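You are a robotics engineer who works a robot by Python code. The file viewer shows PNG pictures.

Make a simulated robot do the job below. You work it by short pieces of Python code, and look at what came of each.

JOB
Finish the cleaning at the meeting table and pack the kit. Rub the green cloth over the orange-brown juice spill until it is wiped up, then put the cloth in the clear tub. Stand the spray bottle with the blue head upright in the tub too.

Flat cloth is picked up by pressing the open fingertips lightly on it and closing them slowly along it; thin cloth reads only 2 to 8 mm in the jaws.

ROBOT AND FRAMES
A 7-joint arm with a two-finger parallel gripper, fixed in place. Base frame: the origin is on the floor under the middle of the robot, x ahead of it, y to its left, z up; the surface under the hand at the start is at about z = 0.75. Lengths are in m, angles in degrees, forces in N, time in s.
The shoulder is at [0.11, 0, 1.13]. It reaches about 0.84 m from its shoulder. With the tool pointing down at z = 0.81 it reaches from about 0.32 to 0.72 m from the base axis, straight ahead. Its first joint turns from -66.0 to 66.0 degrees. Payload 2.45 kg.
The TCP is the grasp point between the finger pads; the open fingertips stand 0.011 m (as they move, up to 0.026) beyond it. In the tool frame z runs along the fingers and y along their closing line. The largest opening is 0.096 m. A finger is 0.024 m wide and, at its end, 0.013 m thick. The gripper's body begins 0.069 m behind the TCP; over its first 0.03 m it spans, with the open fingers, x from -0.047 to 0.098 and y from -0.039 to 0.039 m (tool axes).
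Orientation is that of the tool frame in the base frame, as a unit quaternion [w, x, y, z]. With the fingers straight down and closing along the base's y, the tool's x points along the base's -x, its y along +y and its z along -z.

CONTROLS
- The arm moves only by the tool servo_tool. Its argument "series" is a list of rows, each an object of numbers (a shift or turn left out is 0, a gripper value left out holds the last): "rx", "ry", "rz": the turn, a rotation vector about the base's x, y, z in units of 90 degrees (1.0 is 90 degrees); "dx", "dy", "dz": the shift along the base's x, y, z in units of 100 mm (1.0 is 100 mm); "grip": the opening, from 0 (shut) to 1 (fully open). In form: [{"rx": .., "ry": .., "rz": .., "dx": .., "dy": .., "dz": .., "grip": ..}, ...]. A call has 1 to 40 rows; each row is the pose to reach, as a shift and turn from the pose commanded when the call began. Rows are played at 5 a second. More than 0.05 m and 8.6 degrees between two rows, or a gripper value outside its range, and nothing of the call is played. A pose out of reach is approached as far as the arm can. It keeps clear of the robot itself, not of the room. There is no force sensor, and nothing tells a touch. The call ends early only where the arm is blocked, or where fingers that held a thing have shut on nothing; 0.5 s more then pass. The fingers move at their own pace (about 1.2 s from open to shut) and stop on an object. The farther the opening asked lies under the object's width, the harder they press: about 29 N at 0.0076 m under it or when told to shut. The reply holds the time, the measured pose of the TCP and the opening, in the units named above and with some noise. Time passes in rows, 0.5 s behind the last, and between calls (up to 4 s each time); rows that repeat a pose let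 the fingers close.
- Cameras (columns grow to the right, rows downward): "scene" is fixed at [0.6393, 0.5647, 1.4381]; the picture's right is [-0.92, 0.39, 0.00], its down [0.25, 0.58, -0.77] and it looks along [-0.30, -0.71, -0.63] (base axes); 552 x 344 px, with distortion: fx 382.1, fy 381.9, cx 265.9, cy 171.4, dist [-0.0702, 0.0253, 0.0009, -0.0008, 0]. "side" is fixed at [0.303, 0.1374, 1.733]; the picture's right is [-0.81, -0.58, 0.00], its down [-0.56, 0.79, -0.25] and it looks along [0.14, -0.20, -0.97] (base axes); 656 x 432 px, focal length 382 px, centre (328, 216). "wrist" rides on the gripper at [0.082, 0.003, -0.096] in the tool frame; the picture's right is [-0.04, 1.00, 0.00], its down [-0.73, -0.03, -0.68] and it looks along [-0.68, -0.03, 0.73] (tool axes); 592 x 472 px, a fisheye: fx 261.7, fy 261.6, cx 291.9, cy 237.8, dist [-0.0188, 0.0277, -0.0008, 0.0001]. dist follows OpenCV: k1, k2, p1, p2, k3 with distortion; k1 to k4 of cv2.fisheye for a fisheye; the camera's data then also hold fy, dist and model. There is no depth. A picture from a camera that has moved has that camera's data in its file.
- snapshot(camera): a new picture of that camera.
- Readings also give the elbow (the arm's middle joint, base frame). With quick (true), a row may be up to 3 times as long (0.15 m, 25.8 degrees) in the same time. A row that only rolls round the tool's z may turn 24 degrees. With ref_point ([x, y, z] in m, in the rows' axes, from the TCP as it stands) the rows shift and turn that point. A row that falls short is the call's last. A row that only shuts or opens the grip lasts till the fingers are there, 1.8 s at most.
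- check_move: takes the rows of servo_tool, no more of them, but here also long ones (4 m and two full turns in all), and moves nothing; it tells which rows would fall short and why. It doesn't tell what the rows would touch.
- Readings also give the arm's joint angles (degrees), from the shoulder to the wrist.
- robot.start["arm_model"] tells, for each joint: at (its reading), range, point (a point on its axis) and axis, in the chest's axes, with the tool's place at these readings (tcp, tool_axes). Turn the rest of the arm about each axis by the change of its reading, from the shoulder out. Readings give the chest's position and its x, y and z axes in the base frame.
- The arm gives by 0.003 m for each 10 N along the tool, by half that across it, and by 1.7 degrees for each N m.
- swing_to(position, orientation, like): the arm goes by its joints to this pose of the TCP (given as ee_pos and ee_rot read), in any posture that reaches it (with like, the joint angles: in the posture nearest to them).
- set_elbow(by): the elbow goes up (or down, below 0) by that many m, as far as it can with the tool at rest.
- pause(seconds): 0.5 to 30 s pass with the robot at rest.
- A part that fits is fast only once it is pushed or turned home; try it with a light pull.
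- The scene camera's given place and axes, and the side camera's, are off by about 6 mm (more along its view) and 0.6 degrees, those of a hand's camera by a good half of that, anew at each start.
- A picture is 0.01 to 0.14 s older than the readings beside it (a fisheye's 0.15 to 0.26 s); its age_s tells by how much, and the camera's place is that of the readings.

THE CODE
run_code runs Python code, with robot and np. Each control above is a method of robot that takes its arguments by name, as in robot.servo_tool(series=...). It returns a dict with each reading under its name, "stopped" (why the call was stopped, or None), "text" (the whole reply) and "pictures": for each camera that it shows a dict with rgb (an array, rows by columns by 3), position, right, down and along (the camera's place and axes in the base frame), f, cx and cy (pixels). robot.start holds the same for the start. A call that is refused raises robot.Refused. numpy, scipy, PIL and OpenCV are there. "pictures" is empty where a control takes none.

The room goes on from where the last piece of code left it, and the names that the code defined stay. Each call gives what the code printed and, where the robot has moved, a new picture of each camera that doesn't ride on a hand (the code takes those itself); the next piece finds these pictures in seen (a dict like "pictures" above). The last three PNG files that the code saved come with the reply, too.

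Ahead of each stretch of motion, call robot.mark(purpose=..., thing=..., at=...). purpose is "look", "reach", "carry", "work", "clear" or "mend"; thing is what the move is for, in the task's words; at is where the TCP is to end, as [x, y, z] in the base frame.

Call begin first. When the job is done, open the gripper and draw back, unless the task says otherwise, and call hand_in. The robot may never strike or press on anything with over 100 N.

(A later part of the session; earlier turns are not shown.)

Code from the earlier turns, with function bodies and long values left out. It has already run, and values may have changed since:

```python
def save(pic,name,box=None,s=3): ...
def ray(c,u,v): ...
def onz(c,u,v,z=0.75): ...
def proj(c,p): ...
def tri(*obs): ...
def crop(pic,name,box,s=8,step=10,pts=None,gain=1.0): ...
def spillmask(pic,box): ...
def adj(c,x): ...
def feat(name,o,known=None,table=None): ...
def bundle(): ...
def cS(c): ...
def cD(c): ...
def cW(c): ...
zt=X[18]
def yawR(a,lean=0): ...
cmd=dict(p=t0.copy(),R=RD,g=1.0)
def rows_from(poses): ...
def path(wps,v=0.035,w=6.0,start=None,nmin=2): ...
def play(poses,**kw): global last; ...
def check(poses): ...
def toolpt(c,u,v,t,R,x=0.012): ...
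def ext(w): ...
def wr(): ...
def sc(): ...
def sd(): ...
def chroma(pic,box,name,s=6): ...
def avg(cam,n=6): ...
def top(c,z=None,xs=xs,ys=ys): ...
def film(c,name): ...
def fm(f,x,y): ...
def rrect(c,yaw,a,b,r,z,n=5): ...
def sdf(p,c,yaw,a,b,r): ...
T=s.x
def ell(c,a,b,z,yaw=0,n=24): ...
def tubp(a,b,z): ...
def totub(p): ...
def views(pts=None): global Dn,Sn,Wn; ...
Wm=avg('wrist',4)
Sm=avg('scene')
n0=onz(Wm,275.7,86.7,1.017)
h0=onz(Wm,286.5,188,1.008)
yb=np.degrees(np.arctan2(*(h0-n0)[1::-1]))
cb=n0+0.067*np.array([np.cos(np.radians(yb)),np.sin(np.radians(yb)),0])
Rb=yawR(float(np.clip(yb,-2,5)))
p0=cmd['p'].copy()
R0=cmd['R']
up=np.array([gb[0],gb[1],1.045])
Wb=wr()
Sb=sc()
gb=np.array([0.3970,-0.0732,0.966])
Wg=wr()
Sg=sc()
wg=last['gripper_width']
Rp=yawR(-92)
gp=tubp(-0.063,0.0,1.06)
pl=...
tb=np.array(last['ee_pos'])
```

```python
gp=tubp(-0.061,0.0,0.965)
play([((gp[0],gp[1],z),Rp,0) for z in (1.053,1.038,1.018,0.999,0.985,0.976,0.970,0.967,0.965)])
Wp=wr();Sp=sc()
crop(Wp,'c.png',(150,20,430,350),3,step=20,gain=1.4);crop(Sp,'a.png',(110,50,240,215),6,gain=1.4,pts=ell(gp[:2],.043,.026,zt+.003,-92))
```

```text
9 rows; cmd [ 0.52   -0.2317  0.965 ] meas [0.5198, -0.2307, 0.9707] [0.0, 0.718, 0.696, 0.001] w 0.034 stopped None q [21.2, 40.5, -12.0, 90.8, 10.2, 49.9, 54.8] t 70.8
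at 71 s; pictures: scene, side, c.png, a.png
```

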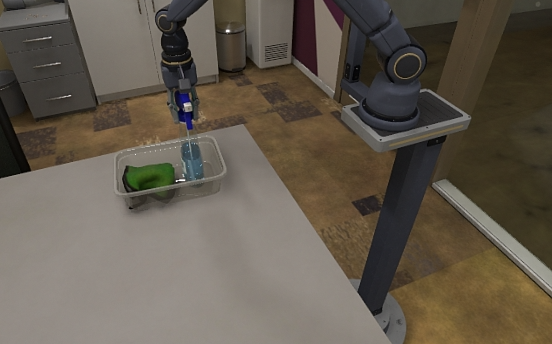

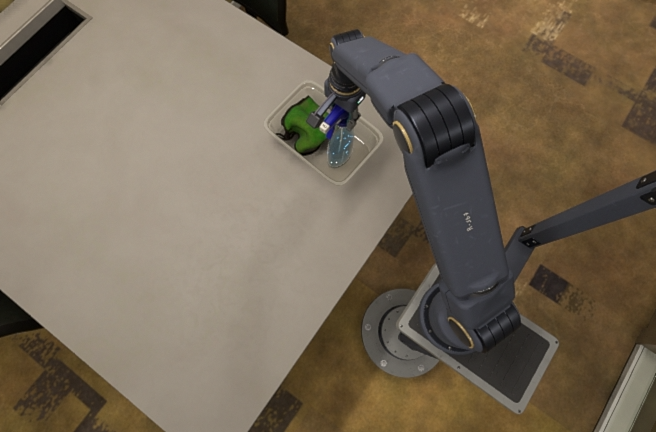

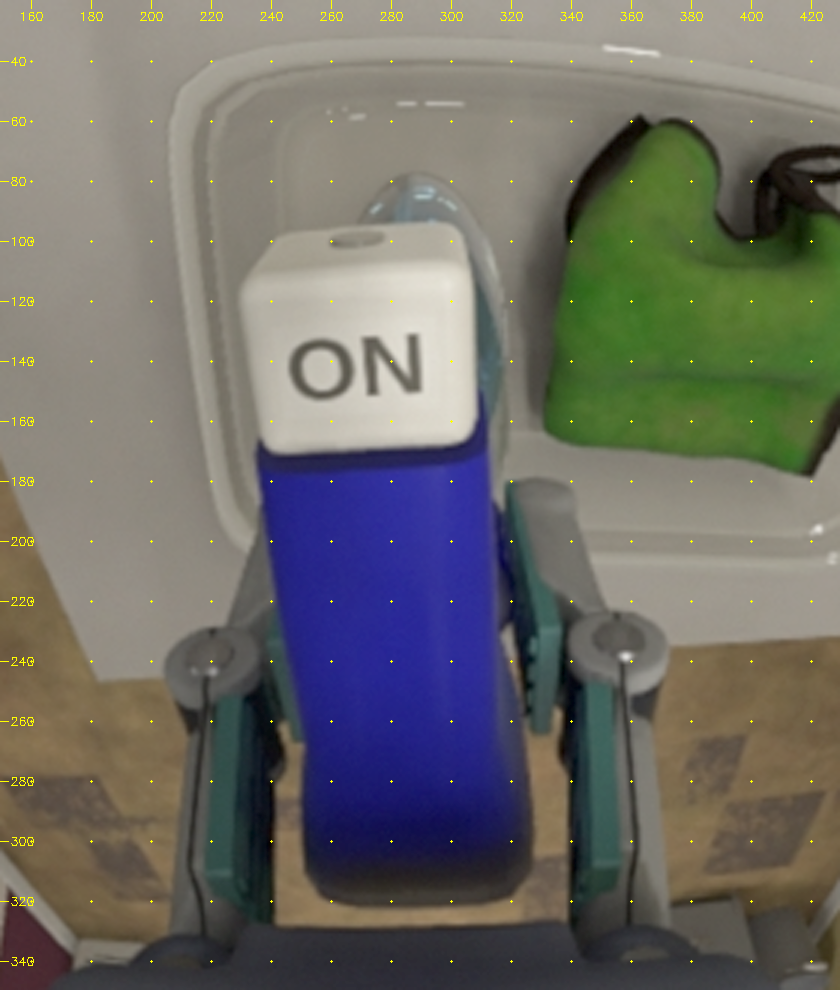

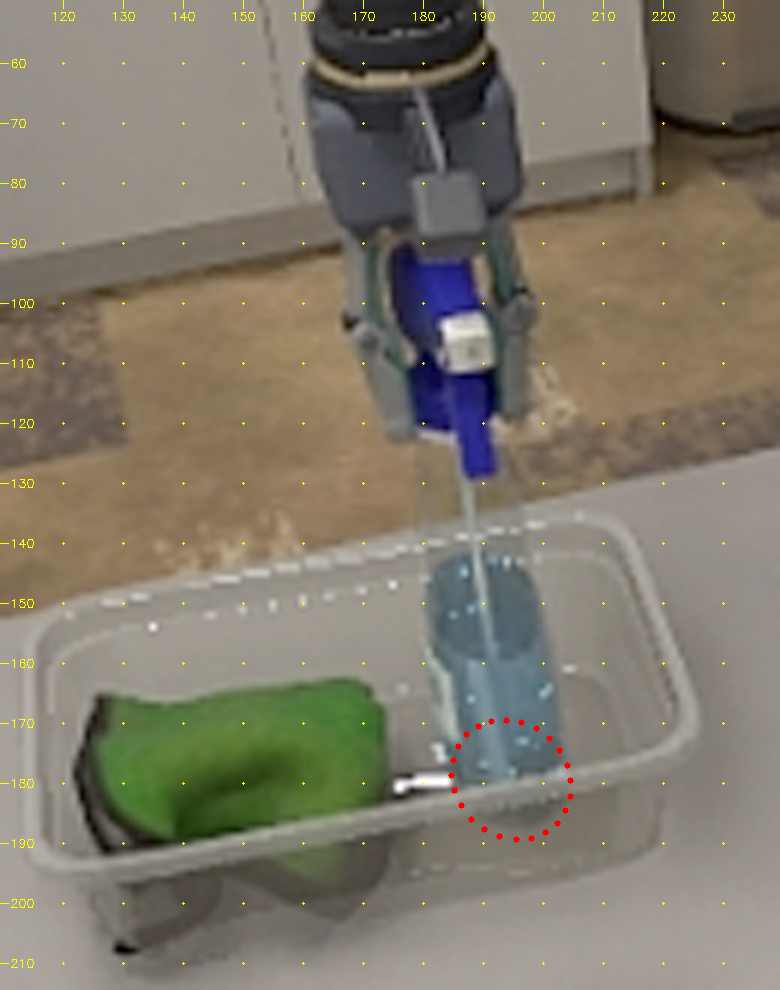

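```python
gr=np.array([gp[0],gp[1]+0.0005,0.9692])
robot.mark(purpose='clear',thing='spray bottle with the blue head',at=[0.50,-0.215,1.13])
play([(gr,Rp,0),(gr,Rp,0.75)])
Wp=wr();Sp=sc()
crop(Wp,'c.png',(150,20,430,350),3,step=20,gain=1.4);crop(Sp,'a.png',(110,50,240,215),6,gain=1.4)
```

```text
2 rows; cmd [ 0.52   -0.2312  0.9692] meas [0.52, -0.2303, 0.97] [-0.001, 0.717, 0.697, 0.0] w 0.0719 stopped None q [21.1, 40.3, -12.0, 91.2, 10.2, 49.6, 54.7] t 72.1
at 72 s; pictures: scene, side, c.png, a.png
```

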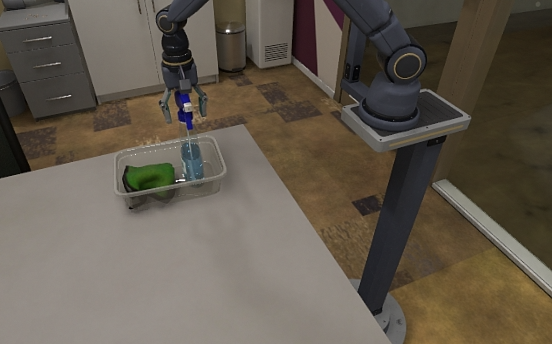

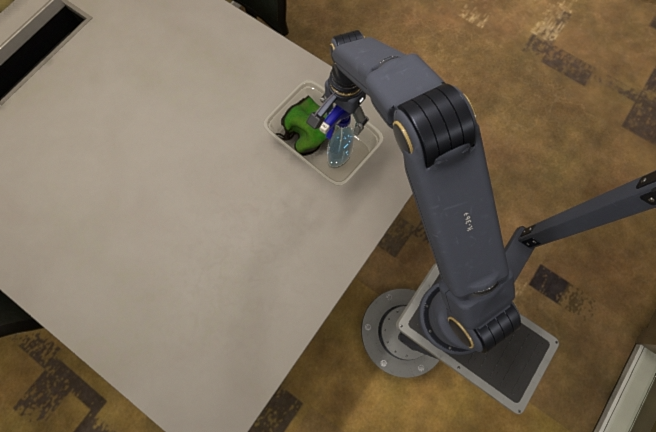

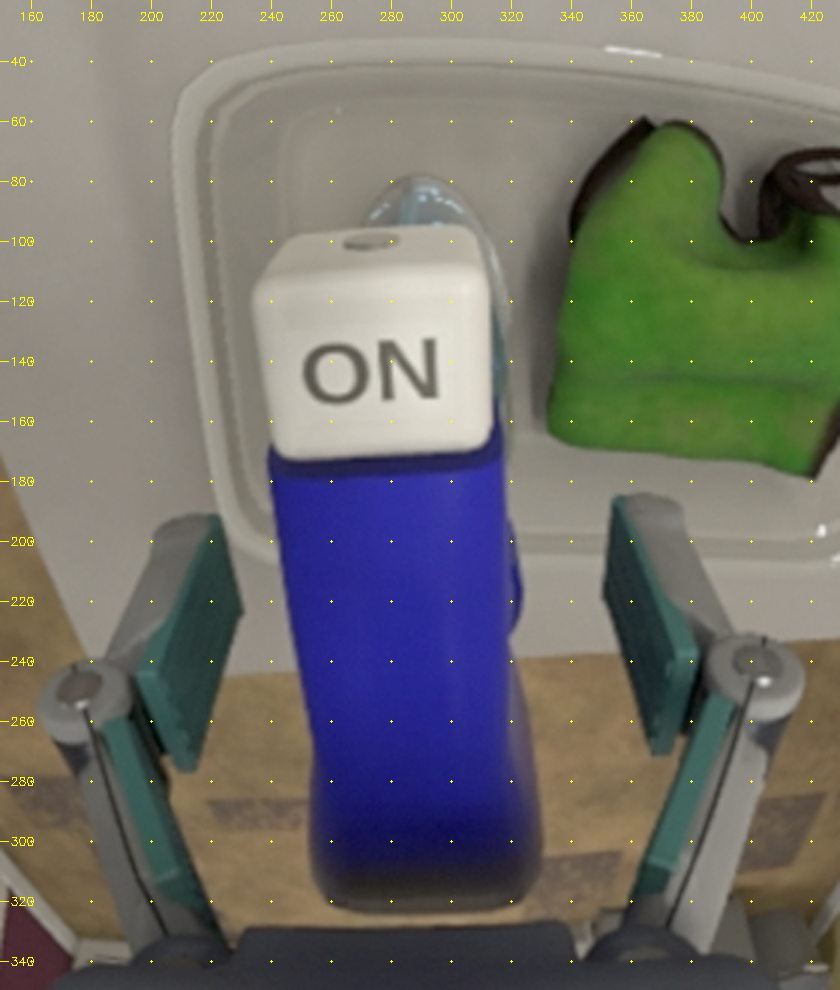

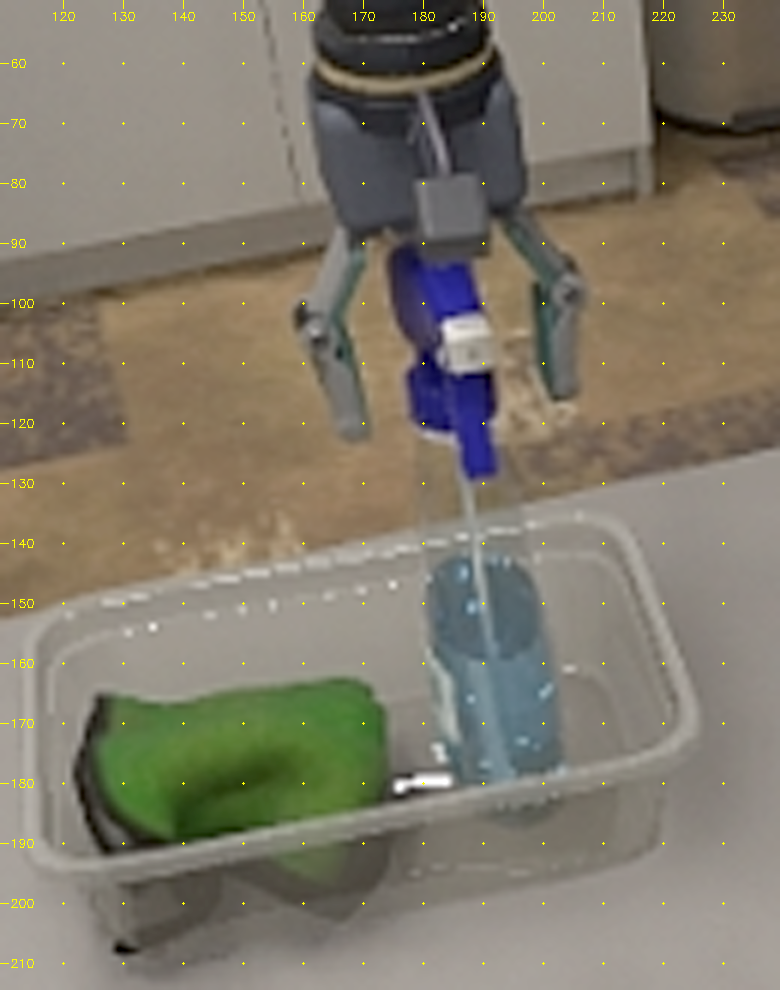

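```python
end=np.array([0.48,-0.205,1.15])
pl=path([((gr[0],gr[1],1.07),Rp,1.0),(end,Rp,1.0)],v=0.035)
check(pl)
robot.mark(purpose='clear',thing='spray bottle with the blue head',at=[float(v) for v in end])
play(pl)
Sf=avg('scene');Df=avg('side');Wf=wr()
pts=rrect(T[:2],*T[2:7])
crop(Sf,'a.png',(90,70,400,344),4,step=50,gain=1.2);crop(Df,'b.png',(160,60,420,340),4,step=50,gain=1.0,pts=pts);save(Wf,'c.png',s=2)
```

```text
every row is in reach
8 rows; cmd [ 0.48  -0.205  1.15 ] meas [0.4803, -0.2042, 1.1501] [0.0, 0.72, 0.694, 0.001] w 0.0962 stopped None q [17.2, 19.2, -15.4, 88.1, 5.3, 73.3, 58.8] t 74.2
at 74 s; pictures: scene, side, a.png, b.png, c.png
```

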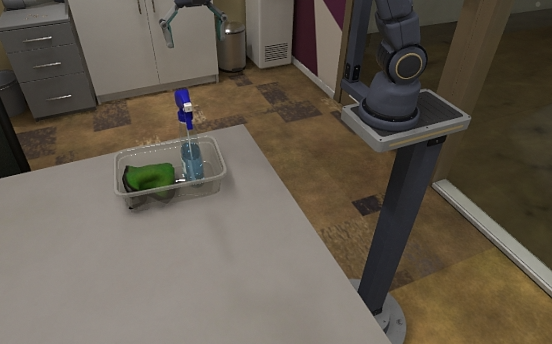

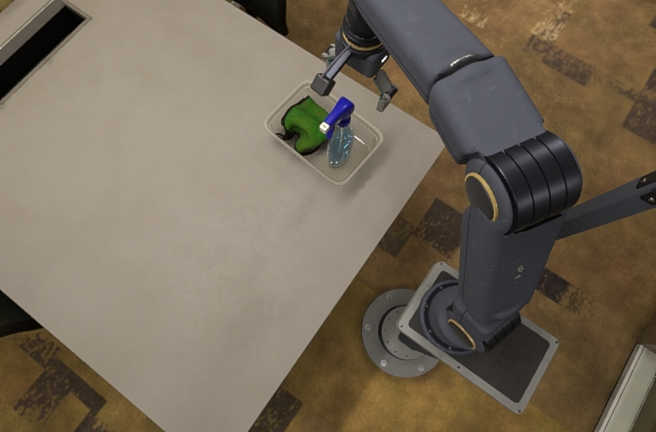

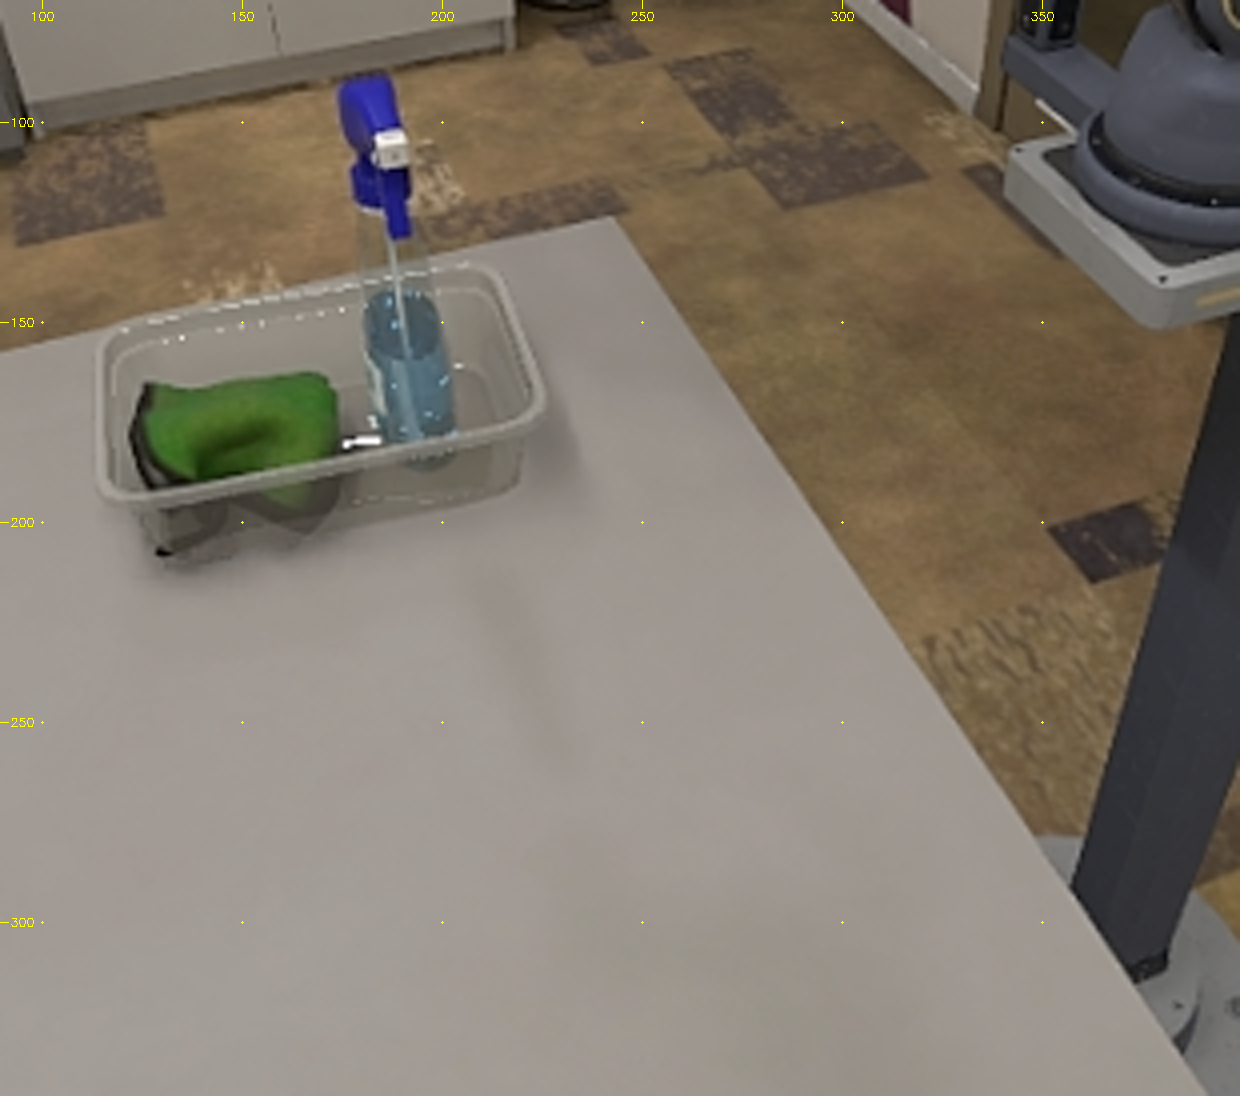

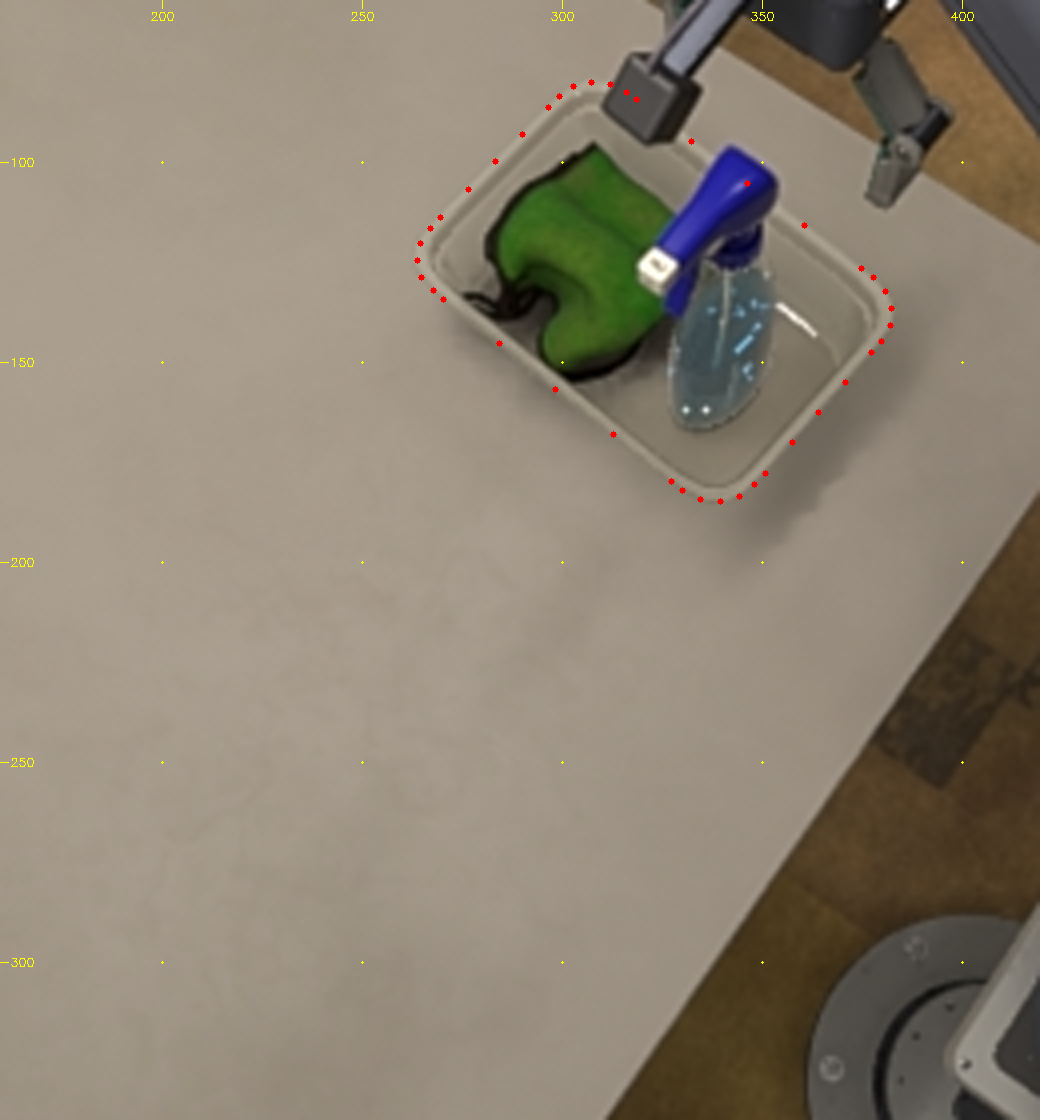

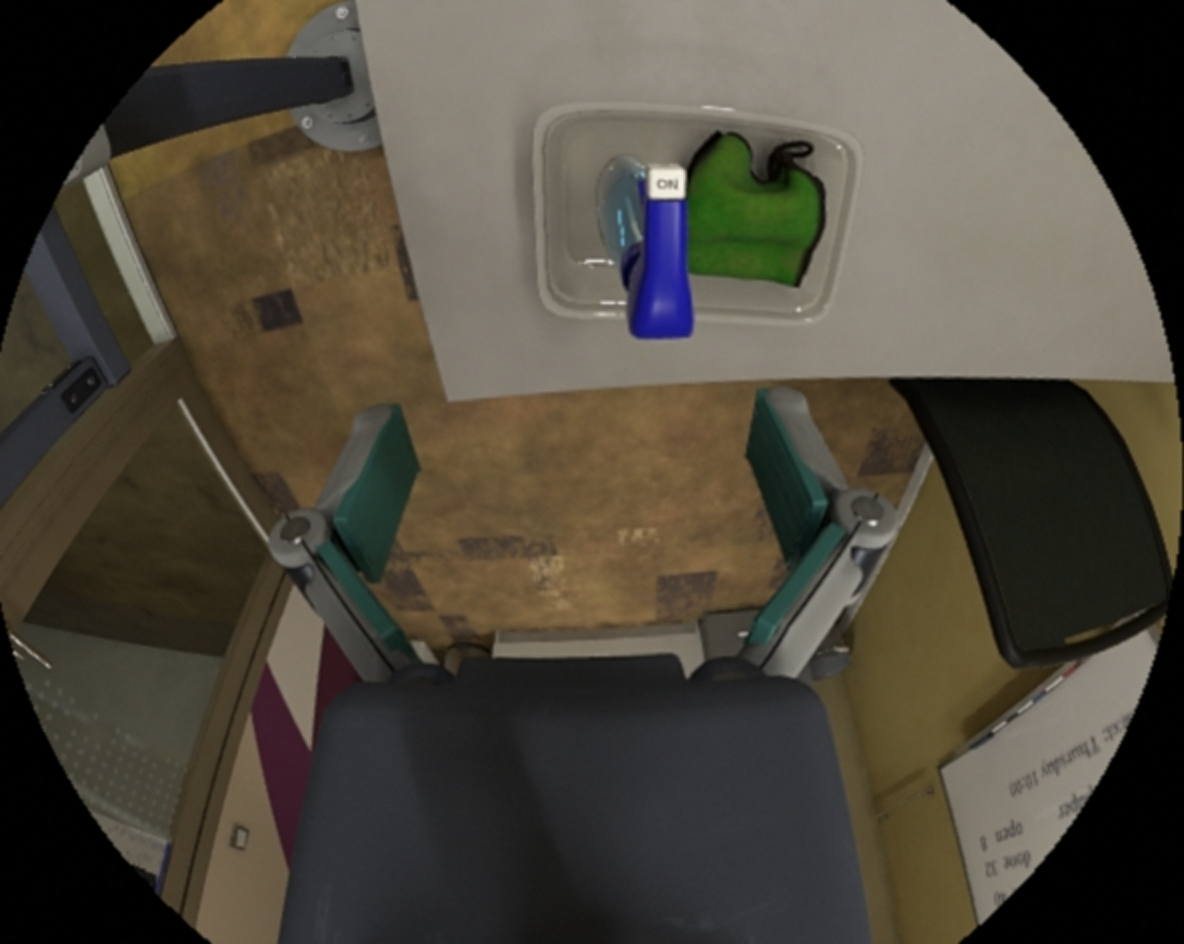

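Request:
hand_in()

```text
Handed in.
```

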